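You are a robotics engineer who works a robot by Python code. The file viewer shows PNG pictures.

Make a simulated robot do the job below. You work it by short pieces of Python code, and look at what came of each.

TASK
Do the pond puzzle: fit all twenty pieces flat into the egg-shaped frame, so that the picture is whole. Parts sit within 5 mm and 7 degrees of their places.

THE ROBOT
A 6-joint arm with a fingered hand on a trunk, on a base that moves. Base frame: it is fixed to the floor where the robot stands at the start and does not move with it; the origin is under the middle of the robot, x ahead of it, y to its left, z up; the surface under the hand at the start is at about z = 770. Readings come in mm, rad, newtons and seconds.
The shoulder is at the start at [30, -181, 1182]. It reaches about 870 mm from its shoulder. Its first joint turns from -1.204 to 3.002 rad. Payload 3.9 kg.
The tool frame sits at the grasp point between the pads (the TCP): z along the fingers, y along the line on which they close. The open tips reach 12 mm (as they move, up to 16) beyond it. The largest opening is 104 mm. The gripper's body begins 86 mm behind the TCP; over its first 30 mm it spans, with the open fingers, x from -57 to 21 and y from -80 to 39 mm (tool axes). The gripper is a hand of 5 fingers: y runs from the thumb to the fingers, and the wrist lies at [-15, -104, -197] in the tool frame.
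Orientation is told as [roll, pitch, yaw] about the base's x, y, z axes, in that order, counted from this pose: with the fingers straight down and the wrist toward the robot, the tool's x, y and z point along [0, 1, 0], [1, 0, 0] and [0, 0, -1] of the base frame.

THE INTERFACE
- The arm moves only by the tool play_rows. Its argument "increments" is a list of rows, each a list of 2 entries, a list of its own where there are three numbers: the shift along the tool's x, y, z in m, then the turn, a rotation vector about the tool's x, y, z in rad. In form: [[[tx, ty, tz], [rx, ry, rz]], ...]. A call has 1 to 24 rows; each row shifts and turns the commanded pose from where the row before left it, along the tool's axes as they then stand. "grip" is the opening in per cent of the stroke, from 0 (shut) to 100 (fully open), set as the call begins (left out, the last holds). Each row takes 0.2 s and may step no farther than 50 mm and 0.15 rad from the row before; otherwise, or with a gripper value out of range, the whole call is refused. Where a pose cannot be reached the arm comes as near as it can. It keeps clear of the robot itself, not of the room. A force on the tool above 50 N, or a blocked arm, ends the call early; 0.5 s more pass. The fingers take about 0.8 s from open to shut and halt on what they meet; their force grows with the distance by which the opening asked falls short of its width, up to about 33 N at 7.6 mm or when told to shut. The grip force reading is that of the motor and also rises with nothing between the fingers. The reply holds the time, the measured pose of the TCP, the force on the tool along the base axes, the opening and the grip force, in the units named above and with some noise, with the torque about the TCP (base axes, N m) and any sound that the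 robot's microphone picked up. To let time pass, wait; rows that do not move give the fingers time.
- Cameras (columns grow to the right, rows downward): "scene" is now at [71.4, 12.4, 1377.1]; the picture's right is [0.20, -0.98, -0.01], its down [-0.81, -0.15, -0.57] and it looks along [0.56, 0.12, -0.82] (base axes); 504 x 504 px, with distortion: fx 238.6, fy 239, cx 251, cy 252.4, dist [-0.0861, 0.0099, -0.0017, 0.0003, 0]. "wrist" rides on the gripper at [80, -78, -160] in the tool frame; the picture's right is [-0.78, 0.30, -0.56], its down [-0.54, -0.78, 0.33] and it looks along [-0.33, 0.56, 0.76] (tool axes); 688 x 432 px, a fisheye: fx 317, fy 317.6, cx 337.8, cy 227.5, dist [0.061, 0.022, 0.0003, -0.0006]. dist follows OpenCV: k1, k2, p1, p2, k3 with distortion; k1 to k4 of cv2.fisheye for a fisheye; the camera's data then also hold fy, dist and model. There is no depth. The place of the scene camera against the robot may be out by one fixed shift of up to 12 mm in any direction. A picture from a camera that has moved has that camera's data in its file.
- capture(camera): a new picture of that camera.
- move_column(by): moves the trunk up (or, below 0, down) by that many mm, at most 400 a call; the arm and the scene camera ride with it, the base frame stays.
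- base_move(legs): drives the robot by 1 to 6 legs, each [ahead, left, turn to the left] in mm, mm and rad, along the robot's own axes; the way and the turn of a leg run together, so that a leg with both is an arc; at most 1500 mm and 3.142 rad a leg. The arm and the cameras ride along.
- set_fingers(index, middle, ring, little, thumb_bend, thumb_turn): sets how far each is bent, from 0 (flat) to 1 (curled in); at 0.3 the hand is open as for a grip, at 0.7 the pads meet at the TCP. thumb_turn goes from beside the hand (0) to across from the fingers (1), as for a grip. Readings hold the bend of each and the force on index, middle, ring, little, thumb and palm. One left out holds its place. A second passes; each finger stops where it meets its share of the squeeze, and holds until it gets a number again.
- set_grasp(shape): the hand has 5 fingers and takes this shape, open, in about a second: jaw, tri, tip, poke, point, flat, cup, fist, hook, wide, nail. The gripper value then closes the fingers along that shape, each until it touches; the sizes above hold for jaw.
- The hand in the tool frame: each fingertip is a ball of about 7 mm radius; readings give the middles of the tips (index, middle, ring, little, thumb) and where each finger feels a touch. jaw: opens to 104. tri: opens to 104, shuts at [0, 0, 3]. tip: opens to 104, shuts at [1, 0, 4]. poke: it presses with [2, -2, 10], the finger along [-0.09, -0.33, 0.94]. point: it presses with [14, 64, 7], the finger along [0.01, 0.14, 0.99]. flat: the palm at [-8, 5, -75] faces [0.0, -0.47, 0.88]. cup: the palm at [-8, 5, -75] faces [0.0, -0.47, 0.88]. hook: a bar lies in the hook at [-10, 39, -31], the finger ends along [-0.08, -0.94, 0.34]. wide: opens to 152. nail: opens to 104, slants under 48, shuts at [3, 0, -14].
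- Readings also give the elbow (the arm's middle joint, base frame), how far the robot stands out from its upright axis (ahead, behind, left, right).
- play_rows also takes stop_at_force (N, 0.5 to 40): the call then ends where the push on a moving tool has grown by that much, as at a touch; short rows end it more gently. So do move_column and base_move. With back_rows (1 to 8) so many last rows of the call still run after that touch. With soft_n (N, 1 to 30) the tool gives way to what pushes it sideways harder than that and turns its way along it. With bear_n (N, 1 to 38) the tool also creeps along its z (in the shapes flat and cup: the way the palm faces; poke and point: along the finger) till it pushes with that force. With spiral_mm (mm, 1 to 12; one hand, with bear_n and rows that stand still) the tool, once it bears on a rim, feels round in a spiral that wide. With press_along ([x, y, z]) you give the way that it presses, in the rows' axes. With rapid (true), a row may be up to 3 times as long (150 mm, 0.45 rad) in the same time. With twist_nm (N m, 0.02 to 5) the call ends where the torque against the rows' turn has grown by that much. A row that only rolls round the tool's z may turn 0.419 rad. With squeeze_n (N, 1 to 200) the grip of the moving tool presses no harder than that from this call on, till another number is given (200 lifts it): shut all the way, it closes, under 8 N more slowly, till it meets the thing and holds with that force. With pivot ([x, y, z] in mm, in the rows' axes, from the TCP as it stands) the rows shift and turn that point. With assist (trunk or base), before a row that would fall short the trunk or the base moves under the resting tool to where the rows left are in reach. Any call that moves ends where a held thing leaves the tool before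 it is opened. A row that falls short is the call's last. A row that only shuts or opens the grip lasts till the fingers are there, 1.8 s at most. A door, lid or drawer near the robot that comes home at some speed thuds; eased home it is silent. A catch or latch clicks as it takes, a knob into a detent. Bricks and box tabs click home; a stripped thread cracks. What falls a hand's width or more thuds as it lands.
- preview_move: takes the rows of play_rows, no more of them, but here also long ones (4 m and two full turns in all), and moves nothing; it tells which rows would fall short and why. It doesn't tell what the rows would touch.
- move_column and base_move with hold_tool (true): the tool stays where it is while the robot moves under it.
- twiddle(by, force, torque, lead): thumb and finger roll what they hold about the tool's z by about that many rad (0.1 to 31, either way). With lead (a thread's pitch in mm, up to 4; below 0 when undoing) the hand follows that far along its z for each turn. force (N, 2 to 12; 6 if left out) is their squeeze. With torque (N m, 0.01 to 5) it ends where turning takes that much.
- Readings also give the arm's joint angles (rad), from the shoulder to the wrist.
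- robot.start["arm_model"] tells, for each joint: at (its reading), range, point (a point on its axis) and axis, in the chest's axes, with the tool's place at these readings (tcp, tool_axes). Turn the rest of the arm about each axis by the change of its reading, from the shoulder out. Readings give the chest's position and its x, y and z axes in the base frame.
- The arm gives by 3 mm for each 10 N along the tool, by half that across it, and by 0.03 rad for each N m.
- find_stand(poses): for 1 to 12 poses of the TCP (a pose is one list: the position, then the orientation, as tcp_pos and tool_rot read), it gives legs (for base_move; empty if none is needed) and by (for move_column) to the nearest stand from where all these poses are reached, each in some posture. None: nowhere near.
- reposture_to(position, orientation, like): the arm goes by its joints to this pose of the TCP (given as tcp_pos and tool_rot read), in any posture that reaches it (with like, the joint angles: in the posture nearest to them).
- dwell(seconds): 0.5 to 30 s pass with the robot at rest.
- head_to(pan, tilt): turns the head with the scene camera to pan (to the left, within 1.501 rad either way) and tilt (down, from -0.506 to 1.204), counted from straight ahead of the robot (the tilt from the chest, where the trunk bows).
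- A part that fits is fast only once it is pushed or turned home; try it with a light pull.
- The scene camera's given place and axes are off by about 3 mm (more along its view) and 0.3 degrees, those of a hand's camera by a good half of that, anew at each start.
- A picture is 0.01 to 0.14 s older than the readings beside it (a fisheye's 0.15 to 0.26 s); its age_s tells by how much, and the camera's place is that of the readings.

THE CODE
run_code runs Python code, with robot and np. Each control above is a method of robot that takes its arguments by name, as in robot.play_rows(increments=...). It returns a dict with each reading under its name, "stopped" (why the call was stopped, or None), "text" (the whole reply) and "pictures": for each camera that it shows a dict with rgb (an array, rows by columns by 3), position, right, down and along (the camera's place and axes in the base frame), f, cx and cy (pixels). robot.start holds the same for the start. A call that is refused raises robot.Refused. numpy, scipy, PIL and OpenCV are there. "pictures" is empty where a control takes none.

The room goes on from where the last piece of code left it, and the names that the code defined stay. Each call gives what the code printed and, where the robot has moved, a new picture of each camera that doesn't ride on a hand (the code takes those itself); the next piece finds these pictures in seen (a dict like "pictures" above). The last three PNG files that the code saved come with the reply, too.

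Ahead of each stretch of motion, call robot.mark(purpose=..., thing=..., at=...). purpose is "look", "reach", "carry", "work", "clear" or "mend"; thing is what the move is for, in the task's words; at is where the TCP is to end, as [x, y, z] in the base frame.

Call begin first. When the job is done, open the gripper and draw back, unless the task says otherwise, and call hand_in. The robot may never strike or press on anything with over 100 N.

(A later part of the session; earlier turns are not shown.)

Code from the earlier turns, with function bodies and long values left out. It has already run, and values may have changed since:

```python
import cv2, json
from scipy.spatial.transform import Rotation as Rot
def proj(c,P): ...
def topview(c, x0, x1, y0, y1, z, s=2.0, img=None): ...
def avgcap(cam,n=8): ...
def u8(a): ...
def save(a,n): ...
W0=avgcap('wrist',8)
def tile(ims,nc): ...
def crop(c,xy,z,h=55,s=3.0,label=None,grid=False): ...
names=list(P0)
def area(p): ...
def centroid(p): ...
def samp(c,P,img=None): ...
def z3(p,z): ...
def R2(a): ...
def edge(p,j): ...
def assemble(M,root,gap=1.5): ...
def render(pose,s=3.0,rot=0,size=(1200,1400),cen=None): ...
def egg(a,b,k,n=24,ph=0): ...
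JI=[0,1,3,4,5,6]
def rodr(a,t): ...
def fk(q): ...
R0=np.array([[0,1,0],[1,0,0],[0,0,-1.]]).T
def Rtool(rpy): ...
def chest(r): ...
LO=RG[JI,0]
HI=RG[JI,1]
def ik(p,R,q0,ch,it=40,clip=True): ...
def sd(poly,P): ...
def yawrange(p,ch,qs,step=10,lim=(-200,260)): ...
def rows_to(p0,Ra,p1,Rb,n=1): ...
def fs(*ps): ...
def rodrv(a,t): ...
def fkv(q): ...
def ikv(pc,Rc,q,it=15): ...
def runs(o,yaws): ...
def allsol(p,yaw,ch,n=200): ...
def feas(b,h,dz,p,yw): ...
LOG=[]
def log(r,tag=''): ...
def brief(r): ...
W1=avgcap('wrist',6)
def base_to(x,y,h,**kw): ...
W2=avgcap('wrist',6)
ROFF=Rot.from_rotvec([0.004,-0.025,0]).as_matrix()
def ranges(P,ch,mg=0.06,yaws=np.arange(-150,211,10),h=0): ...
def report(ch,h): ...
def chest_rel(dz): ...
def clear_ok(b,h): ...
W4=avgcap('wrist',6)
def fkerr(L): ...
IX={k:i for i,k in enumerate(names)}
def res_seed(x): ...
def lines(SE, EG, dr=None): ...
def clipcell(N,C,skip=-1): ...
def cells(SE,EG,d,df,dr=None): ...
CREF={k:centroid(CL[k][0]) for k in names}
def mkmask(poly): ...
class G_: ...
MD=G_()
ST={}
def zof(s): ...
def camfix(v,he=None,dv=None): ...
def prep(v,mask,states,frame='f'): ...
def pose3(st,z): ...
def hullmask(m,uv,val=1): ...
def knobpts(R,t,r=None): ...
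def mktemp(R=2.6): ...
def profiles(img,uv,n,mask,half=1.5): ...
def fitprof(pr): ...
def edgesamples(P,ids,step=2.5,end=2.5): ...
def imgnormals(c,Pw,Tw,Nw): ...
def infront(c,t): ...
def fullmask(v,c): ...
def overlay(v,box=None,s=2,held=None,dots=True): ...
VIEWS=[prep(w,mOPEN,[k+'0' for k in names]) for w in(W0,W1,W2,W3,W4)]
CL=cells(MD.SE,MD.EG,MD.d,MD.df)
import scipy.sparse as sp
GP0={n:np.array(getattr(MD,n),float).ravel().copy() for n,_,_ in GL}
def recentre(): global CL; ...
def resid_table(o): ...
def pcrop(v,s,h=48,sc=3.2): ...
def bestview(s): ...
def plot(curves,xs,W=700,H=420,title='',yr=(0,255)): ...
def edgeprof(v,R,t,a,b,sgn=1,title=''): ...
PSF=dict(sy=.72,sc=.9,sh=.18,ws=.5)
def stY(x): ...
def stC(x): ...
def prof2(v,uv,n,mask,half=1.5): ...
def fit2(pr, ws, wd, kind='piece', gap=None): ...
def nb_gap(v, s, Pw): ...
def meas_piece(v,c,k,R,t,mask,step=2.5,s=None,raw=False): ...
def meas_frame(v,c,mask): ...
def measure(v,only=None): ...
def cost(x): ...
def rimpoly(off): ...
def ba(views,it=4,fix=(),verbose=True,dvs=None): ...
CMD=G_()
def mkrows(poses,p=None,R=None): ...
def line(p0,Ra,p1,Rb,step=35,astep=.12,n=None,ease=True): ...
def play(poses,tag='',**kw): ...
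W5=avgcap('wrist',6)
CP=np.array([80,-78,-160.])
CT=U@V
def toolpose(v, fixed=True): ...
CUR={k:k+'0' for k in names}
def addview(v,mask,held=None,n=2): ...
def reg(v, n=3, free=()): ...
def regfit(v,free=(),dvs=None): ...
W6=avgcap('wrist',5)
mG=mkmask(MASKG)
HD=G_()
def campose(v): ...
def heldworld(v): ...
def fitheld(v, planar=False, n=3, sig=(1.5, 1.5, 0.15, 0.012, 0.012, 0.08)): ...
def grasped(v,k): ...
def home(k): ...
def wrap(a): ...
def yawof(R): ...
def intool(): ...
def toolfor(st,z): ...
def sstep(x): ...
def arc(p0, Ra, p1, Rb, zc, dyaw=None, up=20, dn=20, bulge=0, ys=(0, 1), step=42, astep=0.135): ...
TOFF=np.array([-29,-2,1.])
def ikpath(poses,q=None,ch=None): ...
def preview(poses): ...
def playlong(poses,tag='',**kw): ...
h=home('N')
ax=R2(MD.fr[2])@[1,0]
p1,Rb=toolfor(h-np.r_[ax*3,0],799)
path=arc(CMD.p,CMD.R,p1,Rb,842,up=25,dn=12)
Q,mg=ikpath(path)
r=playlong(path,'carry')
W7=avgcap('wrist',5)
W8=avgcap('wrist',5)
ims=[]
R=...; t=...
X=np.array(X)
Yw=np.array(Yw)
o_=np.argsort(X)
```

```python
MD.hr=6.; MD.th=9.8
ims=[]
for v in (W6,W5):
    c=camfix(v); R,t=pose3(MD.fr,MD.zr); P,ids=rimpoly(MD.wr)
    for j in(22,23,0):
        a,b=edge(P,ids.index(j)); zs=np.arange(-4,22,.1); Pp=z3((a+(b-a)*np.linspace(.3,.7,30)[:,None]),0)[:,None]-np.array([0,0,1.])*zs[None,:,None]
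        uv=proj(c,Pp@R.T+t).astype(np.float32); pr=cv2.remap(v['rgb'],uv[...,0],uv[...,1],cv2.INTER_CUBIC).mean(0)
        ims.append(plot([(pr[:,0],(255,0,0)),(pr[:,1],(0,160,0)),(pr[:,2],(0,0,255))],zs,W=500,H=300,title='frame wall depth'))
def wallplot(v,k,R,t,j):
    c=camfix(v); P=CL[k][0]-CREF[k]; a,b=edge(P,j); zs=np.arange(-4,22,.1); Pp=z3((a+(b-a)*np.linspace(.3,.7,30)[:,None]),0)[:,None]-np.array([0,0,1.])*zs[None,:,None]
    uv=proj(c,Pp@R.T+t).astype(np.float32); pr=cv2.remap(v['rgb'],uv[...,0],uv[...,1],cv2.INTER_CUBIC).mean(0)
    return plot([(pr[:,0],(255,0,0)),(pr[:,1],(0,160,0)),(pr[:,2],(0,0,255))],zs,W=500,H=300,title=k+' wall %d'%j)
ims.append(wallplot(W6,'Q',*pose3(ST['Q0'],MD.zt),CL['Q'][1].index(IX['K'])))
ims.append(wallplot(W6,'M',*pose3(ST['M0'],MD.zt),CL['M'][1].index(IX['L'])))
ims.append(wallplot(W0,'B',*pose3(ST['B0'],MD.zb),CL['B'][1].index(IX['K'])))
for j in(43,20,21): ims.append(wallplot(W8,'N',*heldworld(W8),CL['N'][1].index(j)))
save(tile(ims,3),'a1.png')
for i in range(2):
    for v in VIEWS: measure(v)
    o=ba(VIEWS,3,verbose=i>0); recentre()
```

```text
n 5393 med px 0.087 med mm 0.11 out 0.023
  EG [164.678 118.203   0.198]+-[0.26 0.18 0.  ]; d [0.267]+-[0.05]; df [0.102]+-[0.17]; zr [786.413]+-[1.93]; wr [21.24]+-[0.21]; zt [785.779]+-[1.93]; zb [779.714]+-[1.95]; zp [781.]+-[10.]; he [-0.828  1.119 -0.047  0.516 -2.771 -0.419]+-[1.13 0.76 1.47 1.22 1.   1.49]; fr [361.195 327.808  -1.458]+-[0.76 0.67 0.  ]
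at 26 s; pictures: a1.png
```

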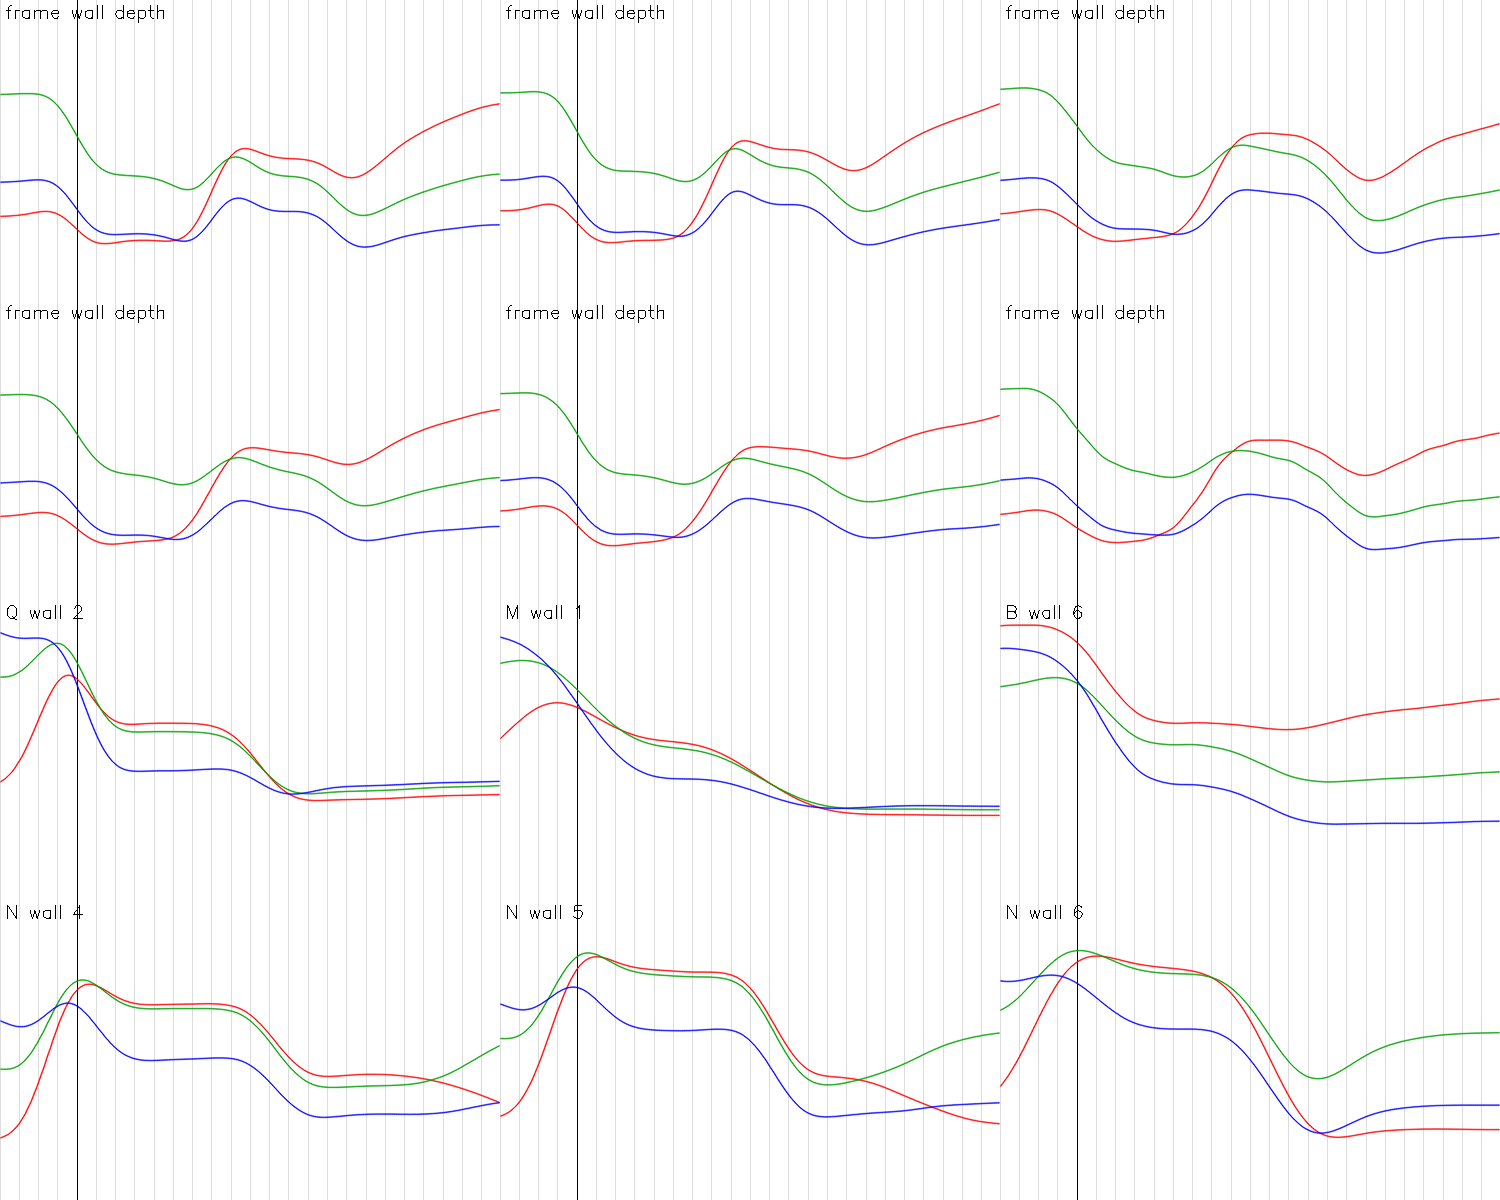

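```python
MD.hr=7.; MD.th=10.; MD.zp=MD.zr+3; GP0['zp']=np.array([MD.zp])
def piecemove(v,st,z,level=1.0):
    # commanded pose that brings the held piece, as seen in v, to (st,z)
    R,t=heldworld(v); Rg,tg=pose3(st,z); dR=Rg@R.T
    if level<1:
        rv=Rot.from_matrix(dR).as_rotvec(); rv[:2]*=level; dR=Rot.from_rotvec(rv).as_matrix()
    tp_,Rt=toolpose(v); p0,R0_=v['cmd']
    # the same motion in tool axes, applied to the commanded pose
    dp=Rt.T@(dR@(tp_-t)+tg-tp_); dQ=Rt.T@dR@Rt
    return p0+R0_@dp,R0_@dQ
def heldstate(v):
    R,t=heldworld(v); e=Rot.from_matrix(R).as_euler('xyz'); n=R[:,2]
    return np.r_[t[:2],np.arctan2(R[1,0],R[0,0])],t[2],n[:2]
W8['cmd']=(CMD.p.copy(),CMD.R.copy())
print(fitheld(W8,sig=(2,2,.5,.025,.025,.2)),HD.sd); print(heldstate(W8),home('N'))
h=home('N'); st=h-np.r_[ax*3,0]
pa,Ra=piecemove(W8,st,798); pb,Rb=piecemove(W8,st,MD.zp-1.5)
path=line(CMD.p,CMD.R,pa,Ra,n=3)+line(pa,Ra,pb,Rb,n=4)
r=play(path,'down',stop_at_force=2.5); print(r['text'])
def look(mask,held=True,n=4,free=()):
    v=avgcap('wrist',n); dv=VIEWS[-1]['dv'].copy(); addview(v,mask); v['dv']=dv; v['cmd']=(CMD.p.copy(),CMD.R.copy())
    if held: v['held']=(HD.k,*heldworld(v))
    reg(v,3,free); return v
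W9=look(mG); print(W9['dv'],fitheld(W9,sig=(2,2,.5,.025,.025,.2)),HD.sd); print(heldstate(W9),st)
save(overlay(W9,(200,170,480,400),5),'w0.png')
```

```text
[-1.135  0.394 -0.264  0.027 -0.033 -0.152] [0.196 0.168 0.354 0.016 0.016 0.012]
(array([379.124, 191.872,  -1.612]), np.float64(799.6066659035779), array([-0.032,  0.034])) [379.386 189.517  -1.458]
STOPPED: stopped in row 7: the force on the tool changed by as much as was asked; the commanded pose now lies on the row's line, as far along as the tool got
time: 28.7
tcp_pos: [382.5, 190.2, 802.8]
tool_rot: [-0.001, -0.042, 2.318]
contact_force: [0.5, -0.6, -0.1]
moment: [0.01, 0.0, 0.0]
opening: 3.2
grip_force: 6.9
shape: tri
bend: [0.69, 0.69, 1.0, 1.0, 0.69, 1.0]
finger forces: [3.4, 5.3, 0.0, 0.0, 5.8, 0.0]
fingertips: [[9.4, 6.8, 3.8], [-9.8, 8.3, 2.8], [-25.3, -5.0, -66.3], [-37.1, -6.0, -71.5], [-1.1, -10.1, 3.3]]
touch: [[3.6, 4.4, 4.3], [-5.2, 5.6, 3.3], -, -, [-0.4, -3.8, 2.3]]
joint angles: [0.382, 0.099, 0.0, 1.194, 0.803, -1.585, -1.56]
elbow: [234.2, -57.2, 1048.3]
joints allow a turn about the tool's z of: [1.047, -1.571]
trunk travel left (down, up): [-448.0, 9.0]
robot x, y, heading: [-34.6, -15.8, 0.783]
stands out: [502.0, 308.0, 297.0, 303.0]
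chest position: [-80.5, -33.6, 1346.0]
chest axes: [[0.7082, 0.7059, 0.0117], [-0.7056, 0.7083, -0.0205], [-0.0228, 0.0063, 0.9997]]
head pan, tilt: [0.197, 0.913]
stops so far: 1
stopped in row 7: the force on the tool changed by as much as was asked; the commanded pose now lies on the row's line, as far along as the tool got
[-0.006  1.984 -0.671  3.619  0.489  1.306] [-1.097  0.39  -0.232  0.033 -0.015 -0.11 ] [0.23  0.151 0.47  0.017 0.016 0.01 ]
(array([382.826, 192.417,  -1.422]), np.float64(789.6078849157141), array([-0.007, -0.023])) [379.05  192.498  -1.458]
at 29 s; pictures: scene, w0.png
```

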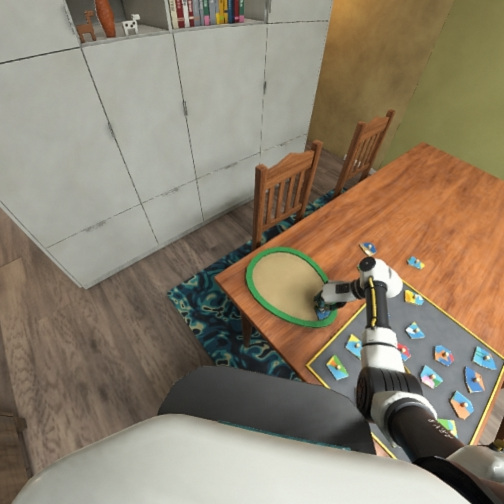

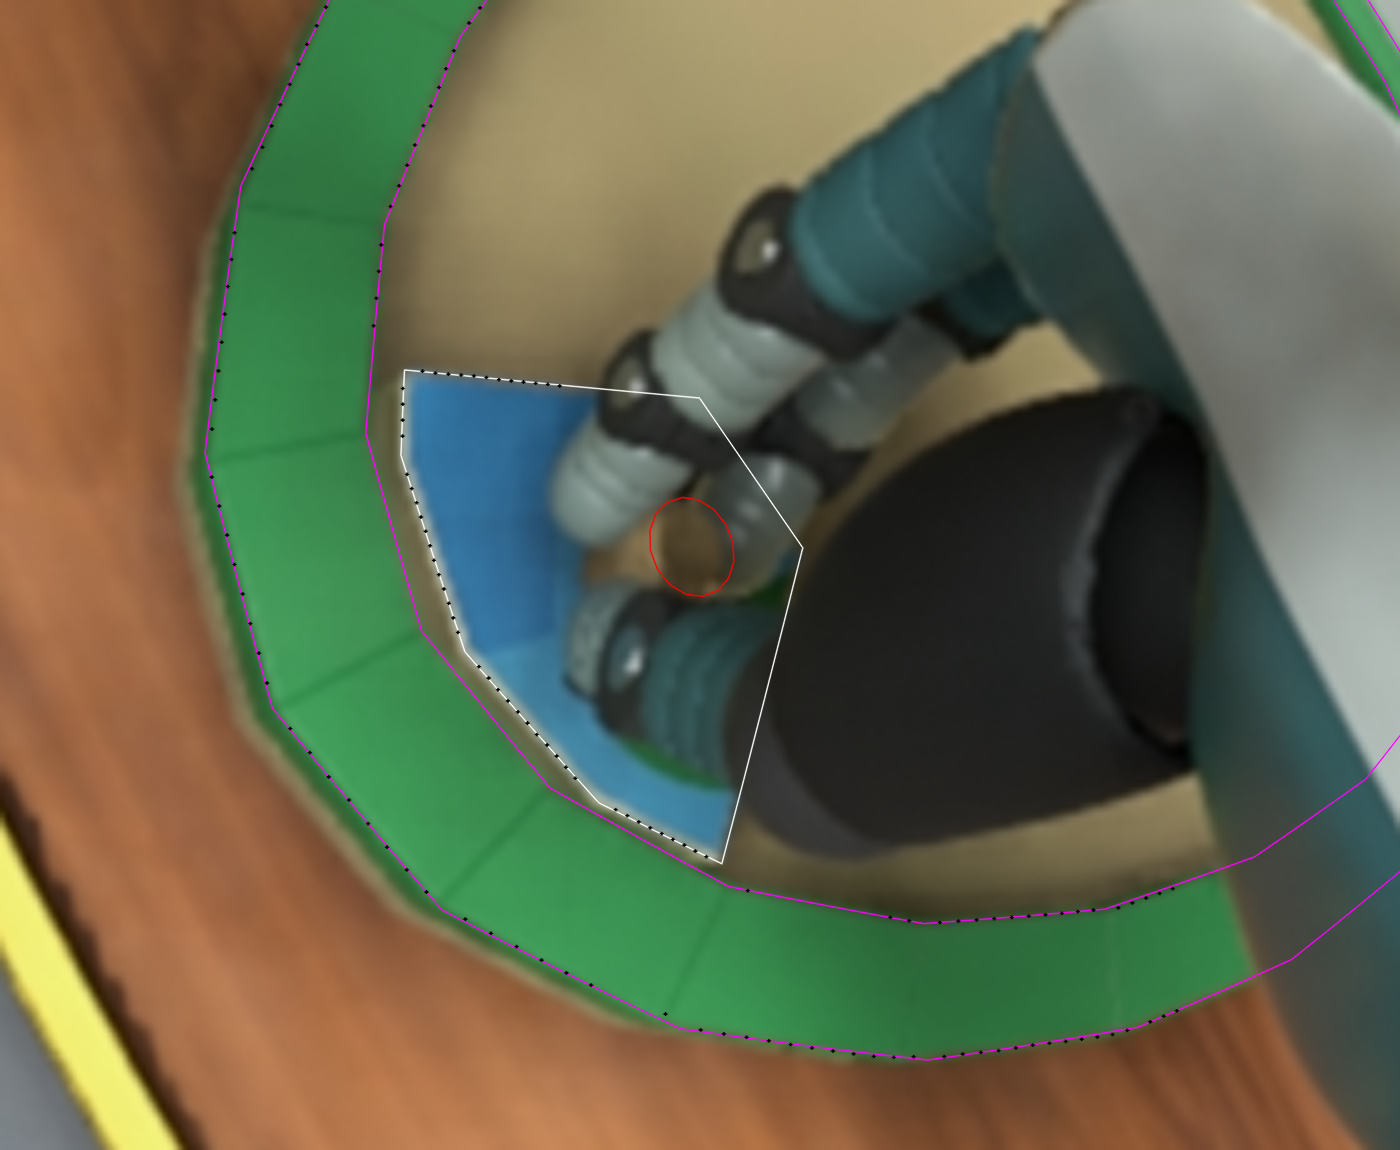

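```python
def eul(R): return Rot.from_matrix(R@R0.T).as_euler('xyz')
for v in (W5,W6,W8,W9):
    L=LOG[v['log']]; a,A=toolpose(v,False); b,B=toolpose(v)
    print('cmd',L['cmd'][0].round(1),eul(L['cmd'][1]),'read',L['tcp_pos'],L['tool_rot'],'\n   cam',a.round(1),eul(A),'reg',b.round(1),eul(B))
print(pb,eul(Rb))
r=robot.preview_move(increments=[[[0,0,0],[0,0,0]]]); print(r['text'])
ft=np.array(LOG[-1]['fingertips']); print(ft@Rb.T+pb)
```

```text
cmd [398.7 -65.9 828. ] [0.    0.    1.047] read [398.8, -65.8, 827.0] [-0.003, 0.0, 1.045] 
   cam [399.6 -64.7 828.4] [-0.002 -0.003  1.046] reg [397.6 -65.5 828.5] [-0.001 -0.     1.045]
cmd [398.4 -66.1 798.7] [0.    0.    1.047] read [397.6, -65.6, 798.0] [-0.001, -0.001, 1.049] 
   cam [397.9 -65.4 799.5] [-0.001 -0.001  1.049] reg [398.3 -65.4 799.1] [-0.001  0.     1.047]
cmd [381.3 190.8 812.3] [-0.002  0.     2.172] read [379.1, 190.0, 811.7] [-0.002, 0.003, 2.17] 
   cam [378.4 189.2 812.4] [-0.003  0.003  2.171] reg [379.2 189.2 813.2] [-0.004  0.003  2.17 ]
cmd [382.5 190.2 802.8] [-0.001 -0.042  2.318] read [382.5, 190.2, 802.8] [-0.001, -0.042, 2.318] 
   cam [381.2 190.3 803.5] [-0.001 -0.046  2.319] reg [383.7 189.2 803.1] [-0.003 -0.042  2.318]
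[382.122 191.084 800.546] [ 0.005 -0.046  2.325]
every row is in reach
fingertips at the last pose, as now bent (base frame): [[371.0, 190.0, 800.0], [383.0, 205.0, 801.0], [405.0, 203.0, 869.0], [416.0, 210.0, 874.0], [389.0, 185.0, 800.0]]
[[370.489 189.705 797.108]
 [383.482 203.923 798.077]
 [406.283 202.813 866.421]
 [415.743 210.016 871.51 ]
 [389.719 184.586 796.785]]
at 29 s; pictures: scene
```

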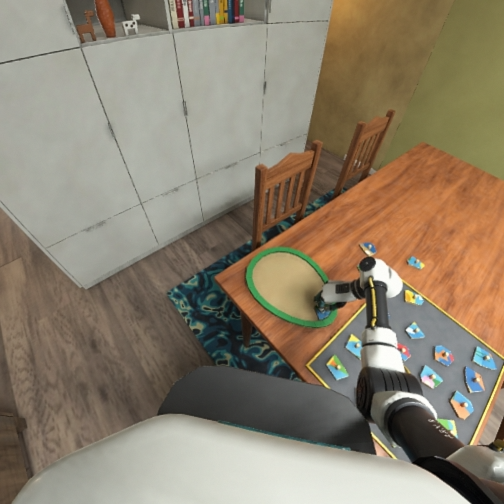

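```python
import re
def play(poses,tag='',**kw):
    p0,Rs=CMD.p.copy(),CMD.R.copy()
    r=log(robot.play_rows(increments=mkrows(poses),**kw),tag); s=r['stopped']
    if s:
        m=re.search(r'row (\d+)',s); print('  stop:',s[:90],r['contact_force'])
        if m and "row's line" in s:
            i=int(m.group(1))-1; allp=[(p0,Rs)]+list(poses); best=None
            for j in range(max(0,i-3),i+1):
                a,b=allp[j],allp[j+1]; d=np.array(b[0])-a[0]; u=np.clip((np.array(r['tcp_pos'])-a[0])@d/max(d@d,1e-9),0,1); e=np.linalg.norm(a[0]+u*d-r['tcp_pos'])
                if best is None or e<=best[0]: best=(e,a[0]+u*d,a[1]@Rot.from_rotvec(u*Rot.from_matrix(a[1].T@b[1]).as_rotvec()).as_matrix())
            CMD.p,CMD.R=best[1:]
        else: CMD.p=np.array(r['tcp_pos'],float); CMD.R=Rtool(r['tool_rot'])
    else: CMD.p,CMD.R=np.array(poses[-1][0],float),poses[-1][1]
    LOG[-1]['cmd']=(CMD.p.copy(),CMD.R.copy())
    return r
CMD.p=np.array([382.12,191.08,803.2]); CMD.R=Rb; W9['cmd']=(CMD.p.copy(),CMD.R.copy())
def status(v):
    L=LOG[v['log']]; a,A=toolpose(v,False); b,B=toolpose(v); c,C=v['cmd']
    print('  cmd',c.round(1),'cam-cmd',(a-c).round(1),'reg-cmd',(b-c).round(1),(Rot.from_matrix(B@C.T).as_rotvec()*1e3).round(0),'F',L['contact_force'],'grip',L['grip_force'],L['opening'])
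def gaps(k,st,placed=None):
    # gap at both ends of every edge that faces the rim or a placed piece
    P,ids=CL[k]; W=(P-CREF[k])@R2(st[2]).T+st[:2]; out={}
    _,_,en,ec=lines(MD.SE,MD.EG,MD.dr); N,C,_,_=lines(MD.SE,MD.EG,MD.dr)
    for a,j in enumerate(ids):
        e=np.array(edge(W,a))
        if np.linalg.norm(e[0]-e[1])<4: continue
        if j>=20: q=(e-MD.fr[:2])@R2(MD.fr[2]); out['e%d'%(j-20)]=(ec[j-20]-q@en[j-20]).round(1).tolist()
        else:
            o=names[j]; s=CUR[o]
            if s and s[1]!='0':
                q=(e-ST[s][:2])@R2(ST[s][2])+CREF[o]; out[o]=(q@N[j,IX[k]]-C[j,IX[k]]+MD.d).round(1).tolist()
    return out
h=home('N'); st=h+np.r_[ax*1.0,0]
pb,Rb=piecemove(W9,st,heldstate(W9)[1]+.2,level=0)
r=play(line(CMD.p,CMD.R,pb,Rb,n=4,ease=False),'slide',stop_at_force=3)
v=look(mG); status(v); fitheld(v,sig=(2,2,.5,.025,.025,.2)); print(HD.x,heldstate(v),home('N')); print(gaps('N',heldstate(v)[0]))
save(overlay(v,(200,170,480,400),5),'w0.png')
```

```text
cmd [378.7 187.1 803.4] cam-cmd [-1.2 -0.1  0.9] reg-cmd [ 0.3 -0.5  0.4] [ 1. -9. -2.] F [0.6, 1.6, -0.3] grip 6.5 2.6
[-1.116  0.568 -0.127  0.03  -0.021 -0.105] (array([378.417, 189.794,  -1.446]), np.float64(790.3980482061718), array([-0.007, -0.015])) [379.386 189.517  -1.458]
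{'e22': [-0.4, -0.2], 'e23': [0.0, 0.3], 'e0': [0.6, 0.9], 'e1': [1.0, 1.3]}
at 30 s; pictures: scene, w0.png
```

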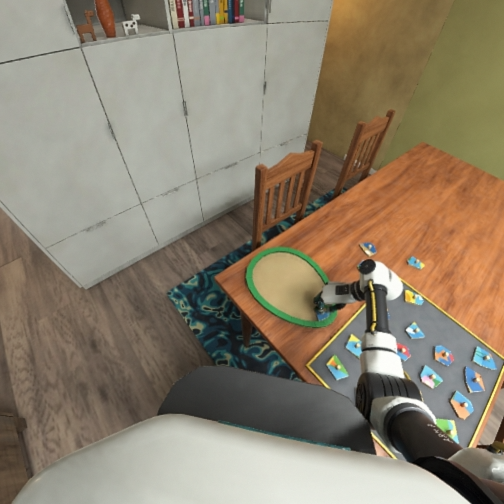

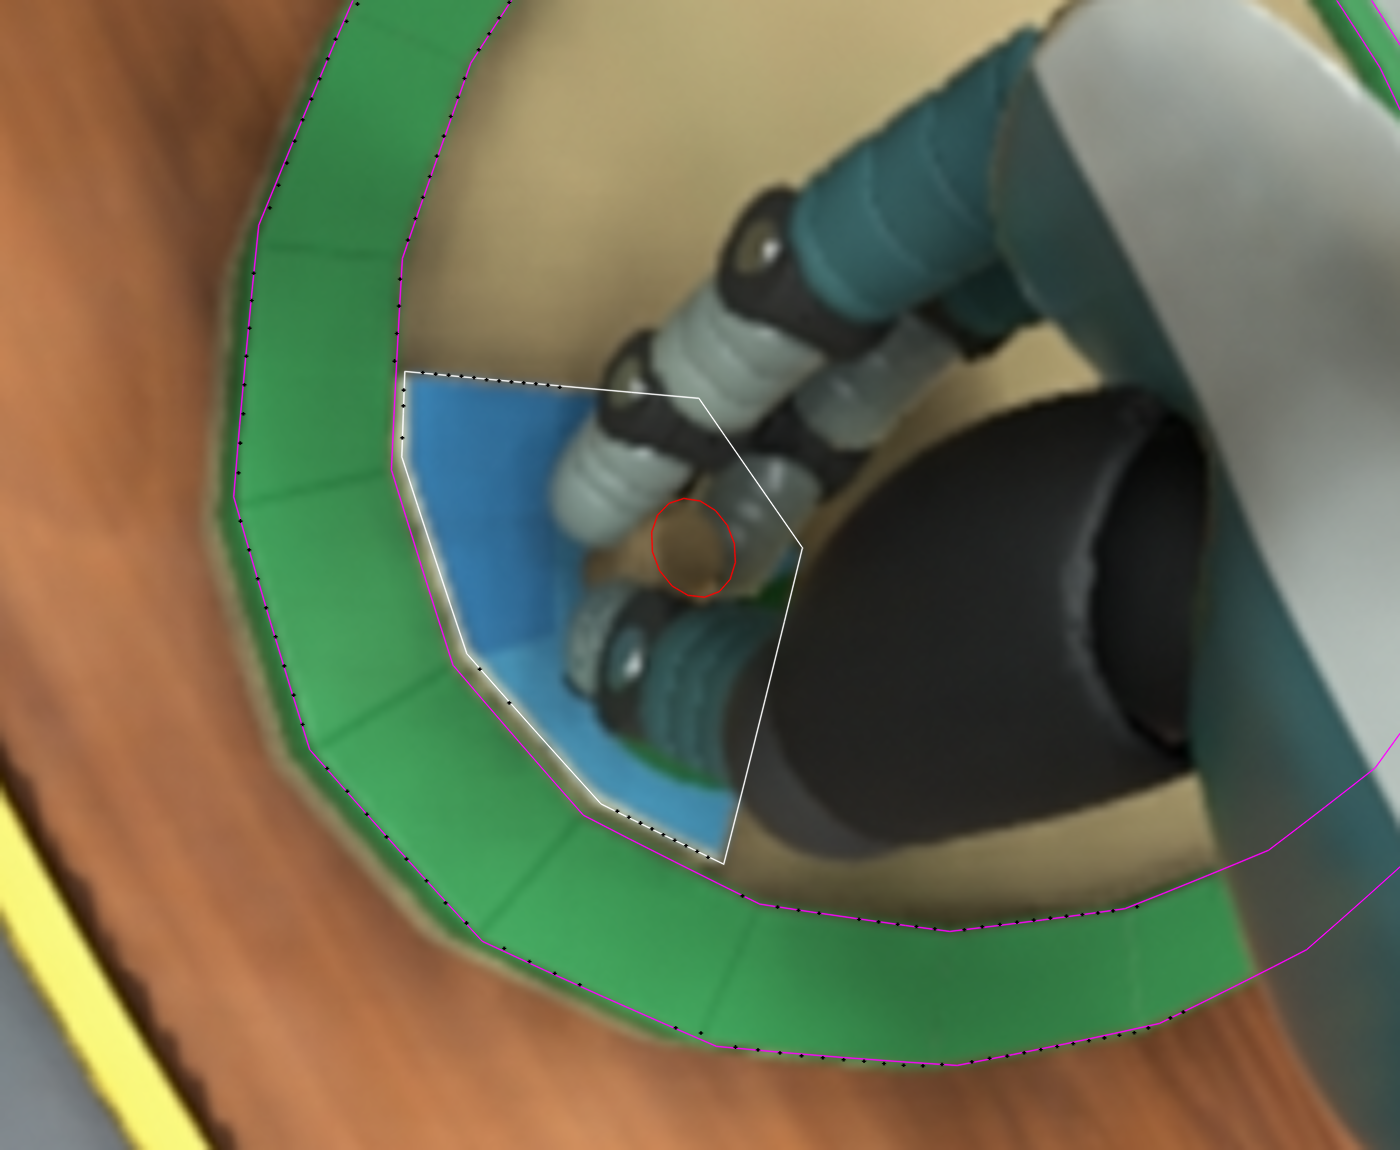

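```python
def nb_gap(v,s,Pw,Nw):
    # along the outward normal: distance to the nearest placed piece or the rim, its top height, and whether it is a piece
    n=len(Pw); g=np.full(n,99.); z=np.full(n,MD.zr); isp=np.zeros(n)
    if s is not None and s[1]=='0': return g,z,isp
    R,t=pose3(MD.fr,0); _,_,en,ec=lines(MD.SE,MD.EG,MD.dr); q=((Pw-t)@R)[:,:2]; d=(Nw@R)[:,:2]
    if (q@en.T-ec).max(1).min()>10: return g,z,isp
    dn=d@en.T; g=np.where(dn>.2,(ec-q@en.T)/np.maximum(dn,.2),99).min(1)
    for o in v['states']:
        if o!=s and o[1]!='0' and np.linalg.norm(ST[o][:2]-Pw[:,:2].mean(0))<120:
            R,t=pose3(ST[o],0); P=CL[o[0]][0]-CREF[o[0]]; e=np.roll(P,-1,0)-P; e/=np.linalg.norm(e,axis=1,keepdims=True); nn=np.stack([e[:,1],-e[:,0]],1); cc=(nn*P).sum(1)
            q=((Pw-t)@R)[:,:2]; d=(Nw@R)[:,:2]; dn=d@nn.T; tt=(cc-q@nn.T)/np.where(np.abs(dn)<1e-6,1e-6,dn)
            tin=np.where(dn<0,tt,-1e9).max(1); tout=np.where(dn>0,tt,1e9).min(1); m=(tin<tout)&(tout>2)&(tin<g)
            g=np.where(m,tin,g); z=np.where(m,MD.zp,z); isp=np.where(m,1,isp)
    return g,z,isp
def meas_piece(v,c,k,R,t,mask,step=2.5,s=None,raw=False):
    P,ids=CL[k]; p,tg,li=edgesamples(P-CREF[k],ids,step)
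    Pw=z3(p,0)@R.T+t; Tw=z3(tg,0)@R.T; Nw=z3(np.stack([tg[:,1],-tg[:,0]],1),0)@R.T
    uv,n,sc=imgnormals(c,Pw,Tw,Nw)
    pr,bad=prof2(v,uv,n,mask); m=~bad&(sc>.35)
    e=dict(uv=np.zeros((0,2)),li=li[:0],w=sc[:0],sc=sc[:0],t0=sc[:0],p=p[:0])
    if m.sum()<3: return e
    uv,n,sc,pr,li,p,Pw,Nw=uv[m],n[m],sc[m],pr[m],li[m],p[m],Pw[m],Nw[m]
    wd=np.maximum(((proj(c,Pw-R[:,2]*MD.th)-uv)*n).sum(1),0)
    g,z,isp=nb_gap(v,s,Pw,Nw); low=Pw[:,2]-MD.th<z+.5
    Po=Pw+Nw*np.where(low,np.maximum(g,.3),g)[:,None]; Po[:,2]=z; wo=((proj(c,Po)-uv)*n).sum(1)
    adj=(g<15)&(wo<4.5)&(wo>-.5)&(low|(wd<.3)); wd=np.where(adj,np.maximum(wo,0),wd)
    t0,sig,E,co=fit2(pr,PSF['ws']*sc,wd,gap=adj*isp)
    if raw: return t0,sig,E,co
    ok=(sig<.33)
    return dict(uv=(uv+n*t0[:,None])[ok],li=li[ok],w=(sc/np.hypot(sig,.13)*np.where(adj&(wd<2.5),.45,1))[ok],sc=sc[ok],t0=t0[ok],p=p[ok])
PSF['ws']=.55
fitheld(v,sig=(2,2,.5,.025,.025,.2)); print(HD.x,HD.n,heldstate(v)); print(gaps('N',heldstate(v)[0]))
h=home('N'); st=h+np.r_[ax*.8+[.4,0],0]
pb,Rb=piecemove(v,st,MD.zp,level=0)
r=play(line(CMD.p,CMD.R,pb,Rb,n=2,ease=False),'slide')
v=look(mG); status(v); fitheld(v,sig=(2,2,.5,.025,.025,.2)); print(HD.x,HD.n,heldstate(v),home('N')); print(gaps('N',heldstate(v)[0]))
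save(overlay(v,(200,170,480,400),5),'w0.png')
```

```text
[-1.025  0.476 -0.298  0.028 -0.008 -0.106] 49 (array([378.303, 189.812,  -1.448]), np.float64(790.2277919467467), array([-0.003, -0.027]))
{'e22': [-0.4, -0.3], 'e23': [0.1, 0.3], 'e0': [0.7, 0.9], 'e1': [1.1, 1.3]}
  cmd [380.2 186.  802.6] cam-cmd [-0.3  1.5  1.4] reg-cmd [0.3 0.  0.1] [ 3. -2.  0.] F [0.2, 3.2, 1.6] grip 9.7 2.8
[-1.174  0.23  -0.128  0.028 -0.02  -0.105] 48 (array([379.474, 189.256,  -1.455]), np.float64(789.292424804883), array([ 0.001, -0.018])) [379.386 189.517  -1.458]
{'e22': [-0.2, -0.1], 'e23': [-0.2, -0.1], 'e0': [-0.2, -0.1], 'e1': [-0.1, -0.1]}
at 31 s; pictures: scene, w0.png
```

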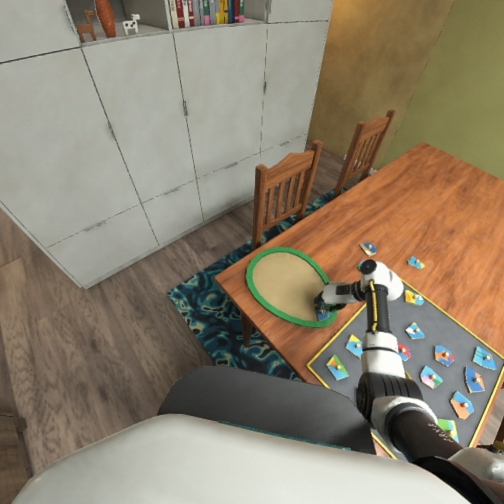

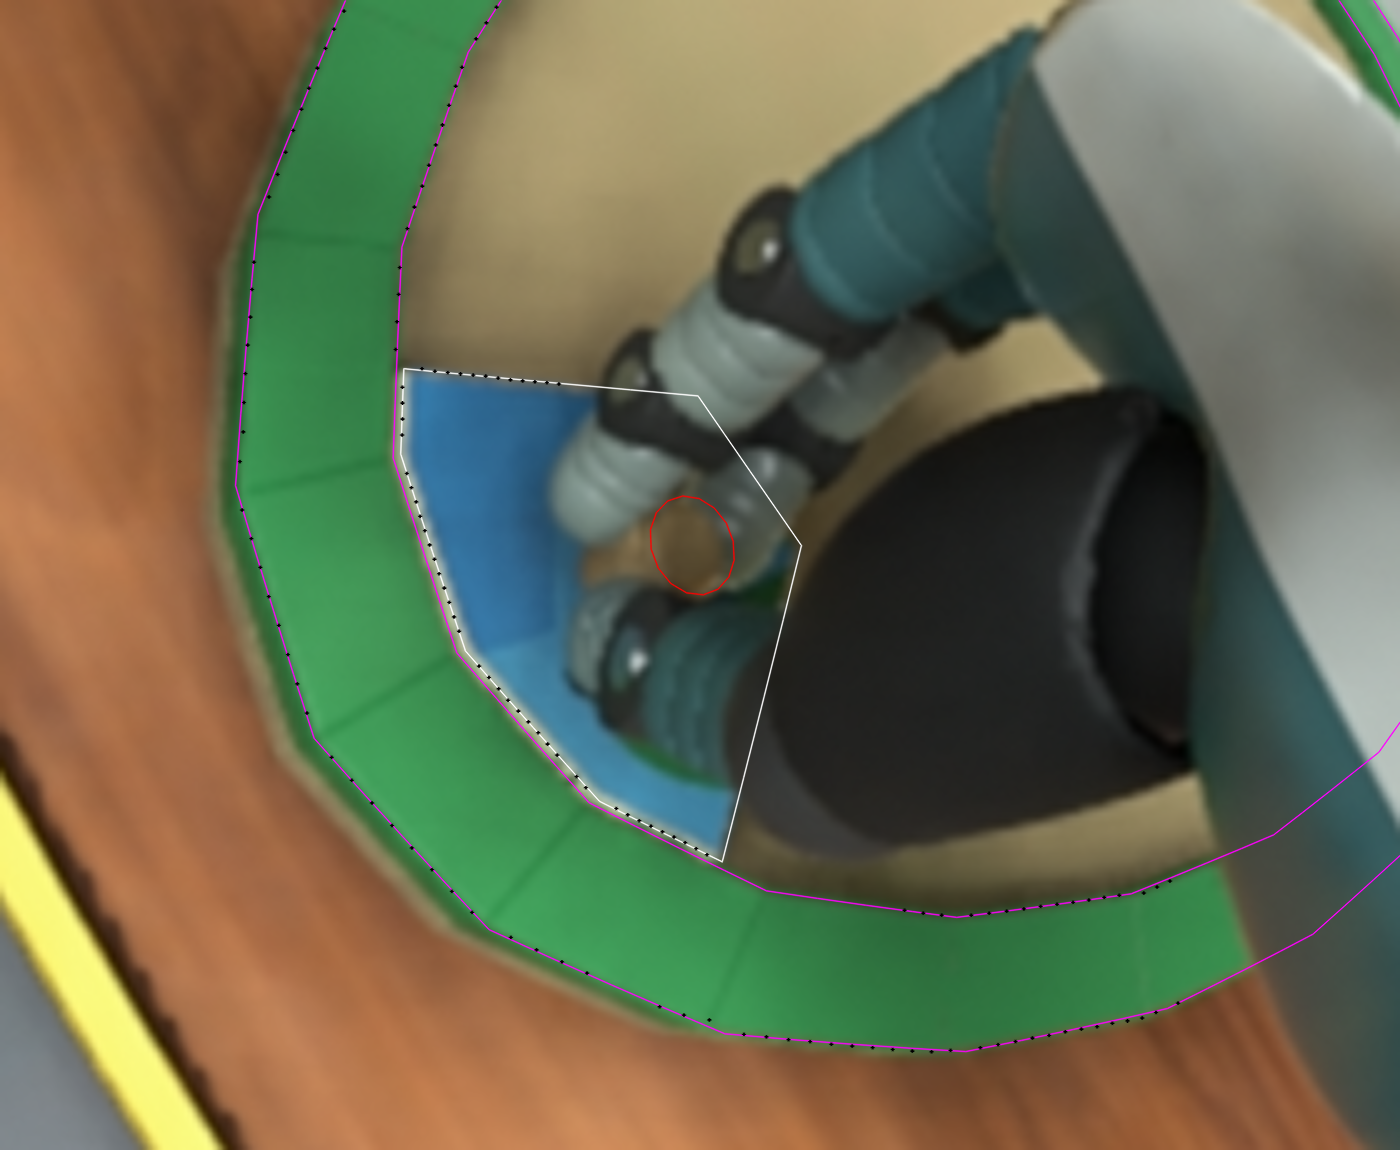

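```python
def hplanes(P):
    e=np.roll(P,-1,0)-P; L=np.linalg.norm(e,axis=1); e=e/L[:,None]; n=np.stack([e[:,1],-e[:,0]],1); return n,(n*P).sum(1)
def sepmap(A,B,U):
    # separation of A+u from B (largest separating-axis gap)
    na,ca=hplanes(A); nb,cb=hplanes(B)
    g1=((B@na.T).min(0)-ca)[None]-U@na.T; g2=((A@nb.T).min(0)-cb)[None]+U@nb.T
    return np.maximum(g1.max(1),g2.max(1))
uu=np.arange(-7,7.1,.5); UG=np.array([(a,b) for a in uu for b in uu if a*a+b*b<=49])
_,_,en,ec=lines(MD.SE,MD.EG,MD.dr)
SM={k:{o:sepmap(CL[k][0],CL[o][0],UG) for o in names if o!=k and np.linalg.norm(CREF[k]-CREF[o])<110} for k in names}
RM={k:((ec-(CL[k][0]@en.T).max(0))[None]-UG@en.T).min(1) for k in names}
for k in names: SM[k]={o:m for o,m in SM[k].items() if m.min()<4}
NB={k:{names[j]:np.linalg.norm(np.subtract(*edge(CL[k][0],a))) for a,j in enumerate(CL[k][1]) if j<20} for k in names}
from functools import lru_cache
@lru_cache(None)
def clr(k,S):
    m=RM[k]
    for o in S: m=np.minimum(m,SM[k][o])
    return float(m.max())
def cl_(k,done): return clr(k,''.join(o for o in SM[k] if o in done))
def support(k,done): return sum(L>15 for o,L in NB[k].items() if o in done)+any(j>=20 for j in CL[k][1])
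GR={'1':'NRKQFJGOT','2':'BFGHJKLMNOPQRS','3':'BDFGHIJKLMNOQR','4':'ABCD','5':'EBDM'}
MC={('1','2'):1,('1','3'):1,('2','3'):.7}
def mc(a,b): return 0 if a==b else MC.get(tuple(sorted((a,b))),2)
beam=[(0,'N','1','1')]
for n in range(19):
    nb={}
    for c,o,g,gs in beam:
        for k in names:
            if k in o or support(k,o)<2: continue
            cc=cl_(k,o); pen=max(0,3.5-cc)**2*(1 if n<18 else 0)*(.5 if n==17 else 1)
            if n==18: pen+=np.linalg.norm(CREF[k])/40
            for g2,mem in GR.items():
                if k in mem:
                    key=(''.join(sorted(o+k)),g2); e=(c+pen+mc(g,g2),o+k,g2,gs+g2)
                    if key not in nb or e<nb[key]: nb[key]=e
    beam=sorted(nb.values())[:6000]
for c,o,g,gs in beam[:6]: print(round(c,1),o,gs,[round(cl_(k,o[:i]),1) for i,k in enumerate(o)])
```

```text
30.8 NKQRBCFJGOTPHSEIMLAD 11114411111222533344 [5.9, 3.9, 4.0, 3.7, 3.9, 3.8, 3.1, 5.0, 4.2, 1.9, 2.9, 3.4, 4.3, 2.6, 3.2, 3.0, 3.2, 0.5, 0.1, 0.5]
32.8 NKQRBCFJGOTPHSEIMLAD 11114411111222533343 [5.9, 3.9, 4.0, 3.7, 3.9, 3.8, 3.1, 5.0, 4.2, 1.9, 2.9, 3.4, 4.3, 2.6, 3.2, 3.0, 3.2, 0.5, 0.1, 0.5]
32.8 NKQRBCFJGOTPHSEIMLAD 11114411111222533345 [5.9, 3.9, 4.0, 3.7, 3.9, 3.8, 3.1, 5.0, 4.2, 1.9, 2.9, 3.4, 4.3, 2.6, 3.2, 3.0, 3.2, 0.5, 0.1, 0.5]
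33.8 NKQRBCFJGOTPHSEIMDAL 11114411111222533342 [5.9, 3.9, 4.0, 3.7, 3.9, 3.8, 3.1, 5.0, 4.2, 1.9, 2.9, 3.4, 4.3, 2.6, 3.2, 3.0, 3.2, 0.5, 0.1, 0.5]
35.7 NKQRBCFJGTPSEIMLDHAO 11114411112253333341 [5.9, 3.9, 4.0, 3.7, 3.9, 3.8, 3.1, 5.0, 4.2, 2.9, 3.4, 2.6, 3.2, 3.0, 3.2, 2.2, 0.5, 1.9, 0.1, 0.1]
at 31 s; pictures: none, as the robot has not moved
```

```python
@lru_cache(None)
def connected(S):
    if len(S)<2: return True
    seen={S[0]};st_=[S[0]]
    while st_:
        a=st_.pop()
        for b,L in NB[a].items():
            if b in S and b not in seen and L>20: seen.add(b); st_.append(b)
    return len(seen)==len(S)
GR={'1':'NRKQFJGOT','2':'BFGHJKLMNOPQRST','3':'BDFGHIJKLMNOQR','4':'ABCD','5':'EBDM'}
beam=[(0,'N','1','1')]
for n in range(19):
    nb={}
    for c,o,g,gs in beam:
        for k in names:
            if k in o or support(k,o)<2 or not connected(''.join(x for x in names if x not in o+k)): continue
            cc=cl_(k,o); pen=max(0,3.3-cc)**2*(1 if n<18 else 0)*(.4 if n==17 else 1)
            if n==18: pen+=np.linalg.norm(CREF[k])/40
            for g2,mem in GR.items():
                if k in mem:
                    key=(''.join(sorted(o+k)),g2); e=(c+pen+mc(g,g2),o+k,g2,gs+g2)
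                    if key not in nb or e<nb[key]: nb[key]=e
    beam=sorted(nb.values())[:8000]
seen_=set()
for c,o,g,gs in beam[:20]:
    if o in seen_: continue
    seen_.add(o); print(round(c,1),o,gs,[round(cl_(k,o[:i]),1) for i,k in enumerate(o)])
```

```text
27.3 NKQRBCFJGOTPSEIMLDHA 11114422222225333334 [5.9, 3.9, 4.0, 3.7, 3.9, 3.8, 3.1, 5.0, 4.2, 1.9, 2.9, 3.4, 2.6, 3.2, 3.0, 3.2, 2.2, 0.5, 0.5, 0.1]
28.9 NKQRBCFJGOTPSEIMLDAH 11114422222225333342 [5.9, 3.9, 4.0, 3.7, 3.9, 3.8, 3.1, 5.0, 4.2, 1.9, 2.9, 3.4, 2.6, 3.2, 3.0, 3.2, 2.2, 0.5, 0.1, 0.5]
29.9 NKQRBCFJGTPSEMILDHAO 11114422222255333341 [5.9, 3.9, 4.0, 3.7, 3.9, 3.8, 3.1, 5.0, 4.2, 2.9, 3.4, 2.6, 3.2, 3.2, 3.0, 2.2, 0.5, 1.9, 0.1, 0.1]
31.1 NKQRBFJOACGHTPSMDILE 11112222442222233335 [5.9, 3.9, 4.0, 3.7, 3.9, 3.1, 5.0, 1.9, 3.9, 3.8, 4.2, 0.7, 2.9, 3.4, 2.6, 5.6, 0.5, 3.0, 0.5, 0.1]
at 31 s; pictures: none, as the robot has not moved
```

```python
from scipy.optimize import linprog
def rel(k,st): # displacement from home in puzzle axes
    h=home(k); return np.r_[(st[:2]-h[:2])@R2(MD.fr[2]),wrap(st[2]-h[2])]
def unrel(k,u):
    h=home(k); return np.r_[h[:2]+R2(MD.fr[2])@u[:2],h[2]+u[2]]
def contacts(bias=.1):
    N,C,en,ec=lines(MD.SE,MD.EG,MD.dr); out=[]
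    for k in names:
        P,ids=CL[k]; i=IX[k]
        for a,j in enumerate(ids):
            for p in edge(P,a):
                n=N[i,j]; row=lambda c:np.r_[n,n@np.array([-(p-c)[1],(p-c)[0]])]
                if j>=20: out.append((k,None,row(CREF[k]),None,MD.df+bias))
                elif j>i: out.append((k,names[j],row(CREF[k]),row(CREF[names[j]]),2*MD.d+bias))
    return out
def planlp(order,fixed={},gmin=.1,umax=3.,bias=.12,reach=5.,slop=0.0):
    ks=list(order); n=len(ks); ui={k:3*i for i,k in enumerate(ks)}; wi={k:3*n+3*i for i,k in enumerate(ks)}; ci={k:6*n+i for i,k in enumerate(ks)}; si={k:7*n+i for i,k in enumerate(ks)}
    CT_=contacts(bias); nv=8*n+3*n+len(CT_); A=[];b=[]; cost=np.zeros(nv)
    def add(d,rhs):
        r=np.zeros(nv)
        for i,v in d:
            v=np.atleast_1d(v); r[i:i+len(v)]+=v
        A.append(r); b.append(rhs)
    for m,(k,o,rk,ro,g0) in enumerate(CT_):
        if k in fixed and (o is None or o in fixed): continue
        cost[11*n+m]=200
        add([(ui[k],rk),(11*n+m,-1)]+([(ui[o],-ro)] if o else []),g0-gmin)
        if o is None or ks.index(o)<ks.index(k): add([(wi[k],rk),(ci[k],1)]+([(ui[o],-ro)] if o else []),g0)
        else: add([(wi[o],-ro),(ci[o],1),(ui[k],rk)],g0)
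    bounds=[(None,None)]*(8*n)+[(0,None)]*(nv-8*n)
    for i,k in enumerate(ks):
        for a in np.arange(12)*np.pi/6:
            dd=[np.cos(a),np.sin(a)]
            if k not in fixed: add([(ui[k],dd)],umax)
            add([(wi[k],dd),(ui[k],-np.array(dd))],reach)
        bounds[ui[k]+2]=(-.035,.035)
        for sg in(1,-1):
            add([(wi[k]+2,sg),(ui[k]+2,-sg)],.02)
            for j,sc in enumerate((1,1,30)): add([(ui[k]+j,sg*sc),(8*n+3*i+j,-1)],0); cost[8*n+3*i+j]=.05
        if k in fixed:
            for j in range(3): bounds[ui[k]+j]=(fixed[k][j],)*2
        else:
            for sl_,c0 in((10,0),(5,5),(2,9.5),(.6,12.3),(0,14.1)): add([(si[k],1),(ci[k],-sl_)],c0)
            cost[si[k]]=-1
    s=linprog(cost,A_ub=sp.csr_matrix(np.array(A)),b_ub=b,bounds=bounds,method='highs'); x=s.x
    return {k:(x[ui[k]:ui[k]+3],x[wi[k]:wi[k]+3],x[ci[k]]) for k in ks},s.fun,x[11*n:].max()
fx={'N':rel('N',heldstate(v)[0])}
for o_ in ['NKQRBCFJGOTPSEIMLDHA','NKQRBCFJGOTPSEIMLDAH','NKQRBCFJGOTPSEIMLAHD','NKQRBCFJGOTPSEIAMLHD','NKQRBCFJGOTPSEIALMDH','NKQRBFJOACGHTPSEIMLD','NKQRBFJOACGTPSEIMLDH','NKQRBFJOACGTPSEIMLHD','NKQRBFJOACGTPSMDHILE','NKQRBCFJGOHTDAPMLSIE','NKQRBCFJGOHTDAPSMLIE','NKQRBCFJGOHTDAPSEILM','NKQRBCFJGOHTDAPSEIML']:
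    p_,f_,viol=planlp(o_,fx); print(o_,round(f_,1),round(viol,2),[float(round(p_[k][2],1)) for k in o_[1:]],round(max(np.linalg.norm(p_[k][0][:2]) for k in o_),1))
```

```text
NKQRBCFJGOTPSEIMLDHA -252.5 0.0 [3.0, 3.0, 2.8, 2.9, 3.0, 1.8, 3.0, 3.0, 2.1, 2.3, 3.0, 2.6, 2.7, 2.8, 2.8, 2.2, 1.0, 1.3, 1.0] 1.6
NKQRBCFJGOTPSEIMLDAH -252.2 0.0 [3.0, 3.0, 2.8, 2.9, 3.0, 1.8, 3.0, 3.0, 2.0, 2.3, 3.0, 2.6, 2.7, 2.9, 2.8, 2.2, 1.0, 1.0, 1.2] 1.6
NKQRBCFJGOTPSEIMLAHD -253.1 0.0 [3.0, 3.0, 2.8, 3.0, 3.0, 1.9, 3.0, 3.0, 2.2, 2.3, 3.0, 2.9, 2.7, 2.7, 2.9, 2.2, 1.0, 1.4, 0.9] 1.5
NKQRBCFJGOTPSEIAMLHD -252.3 0.0 [3.0, 3.0, 2.7, 3.0, 3.0, 1.8, 3.0, 3.0, 2.1, 2.3, 3.0, 2.7, 2.6, 2.5, 1.5, 2.6, 1.0, 1.4, 1.1] 1.8
NKQRBCFJGOTPSEIALMDH -251.0 0.0 [3.0, 3.0, 2.7, 3.0, 3.0, 1.8, 3.0, 3.0, 2.0, 2.4, 3.0, 2.6, 2.6, 2.7, 1.3, 3.0, 1.0, 1.2, 1.1] 1.8
NKQRBFJOACGHTPSEIMLD -251.5 0.0 [3.0, 3.0, 3.0, 3.0, 2.0, 3.0, 2.2, 3.0, 3.0, 3.0, 1.3, 2.4, 3.1, 2.4, 2.6, 1.2, 2.2, 1.1, 1.0] 1.4
NKQRBFJOACGTPSEIMLDH -251.1 0.0 [3.0, 3.0, 3.0, 3.0, 2.0, 3.0, 2.1, 3.0, 3.0, 3.0, 2.2, 3.4, 2.4, 2.6, 1.3, 2.2, 1.1, 1.3, 1.0] 1.5
NKQRBFJOACGTPSEIMLHD -250.6 0.0 [3.0, 3.0, 3.0, 3.0, 2.0, 3.3, 2.2, 3.2, 3.0, 3.2, 2.4, 3.1, 2.4, 2.6, 1.2, 2.2, 1.1, 1.1, 1.0] 1.4
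NKQRBFJOACGTPSMDHILE -248.7 0.0 [3.0, 3.0, 3.0, 2.9, 2.0, 3.0, 2.1, 3.0, 3.0, 3.0, 2.6, 3.0, 2.7, 3.0, 1.0, 1.0, 2.3, 1.0, 1.0] 1.3
NKQRBCFJGOHTDAPMLSIE -249.1 0.0 [3.0, 3.0, 3.0, 3.0, 3.0, 2.0, 3.0, 3.0, 2.1, 3.0, 2.2, 1.4, 1.3, 1.3, 3.0, 1.8, 1.5, 1.0, 1.5] 2.5
NKQRBCFJGOHTDAPSMLIE -247.7 0.0 [3.0, 3.0, 3.0, 3.0, 3.0, 2.0, 3.0, 3.4, 2.1, 3.0, 2.3, 1.5, 1.2, 1.3, 3.0, 1.5, 1.9, 1.0, 1.1] 1.8
NKQRBCFJGOHTDAPSEILM -247.7 0.0 [3.0, 3.0, 2.8, 2.9, 3.0, 1.8, 3.0, 3.0, 2.0, 3.0, 2.3, 1.5, 1.1, 1.4, 3.0, 2.7, 1.4, 1.2, 1.0] 1.9
NKQRBCFJGOHTDAPSEIML -247.7 0.0 [3.0, 3.0, 2.8, 2.9, 3.0, 1.8, 3.0, 3.0, 2.0, 3.0, 2.3, 1.5, 1.1, 1.4, 3.0, 2.7, 1.4, 1.0, 1.2] 1.9
at 31 s; pictures: none, as the robot has not moved
```

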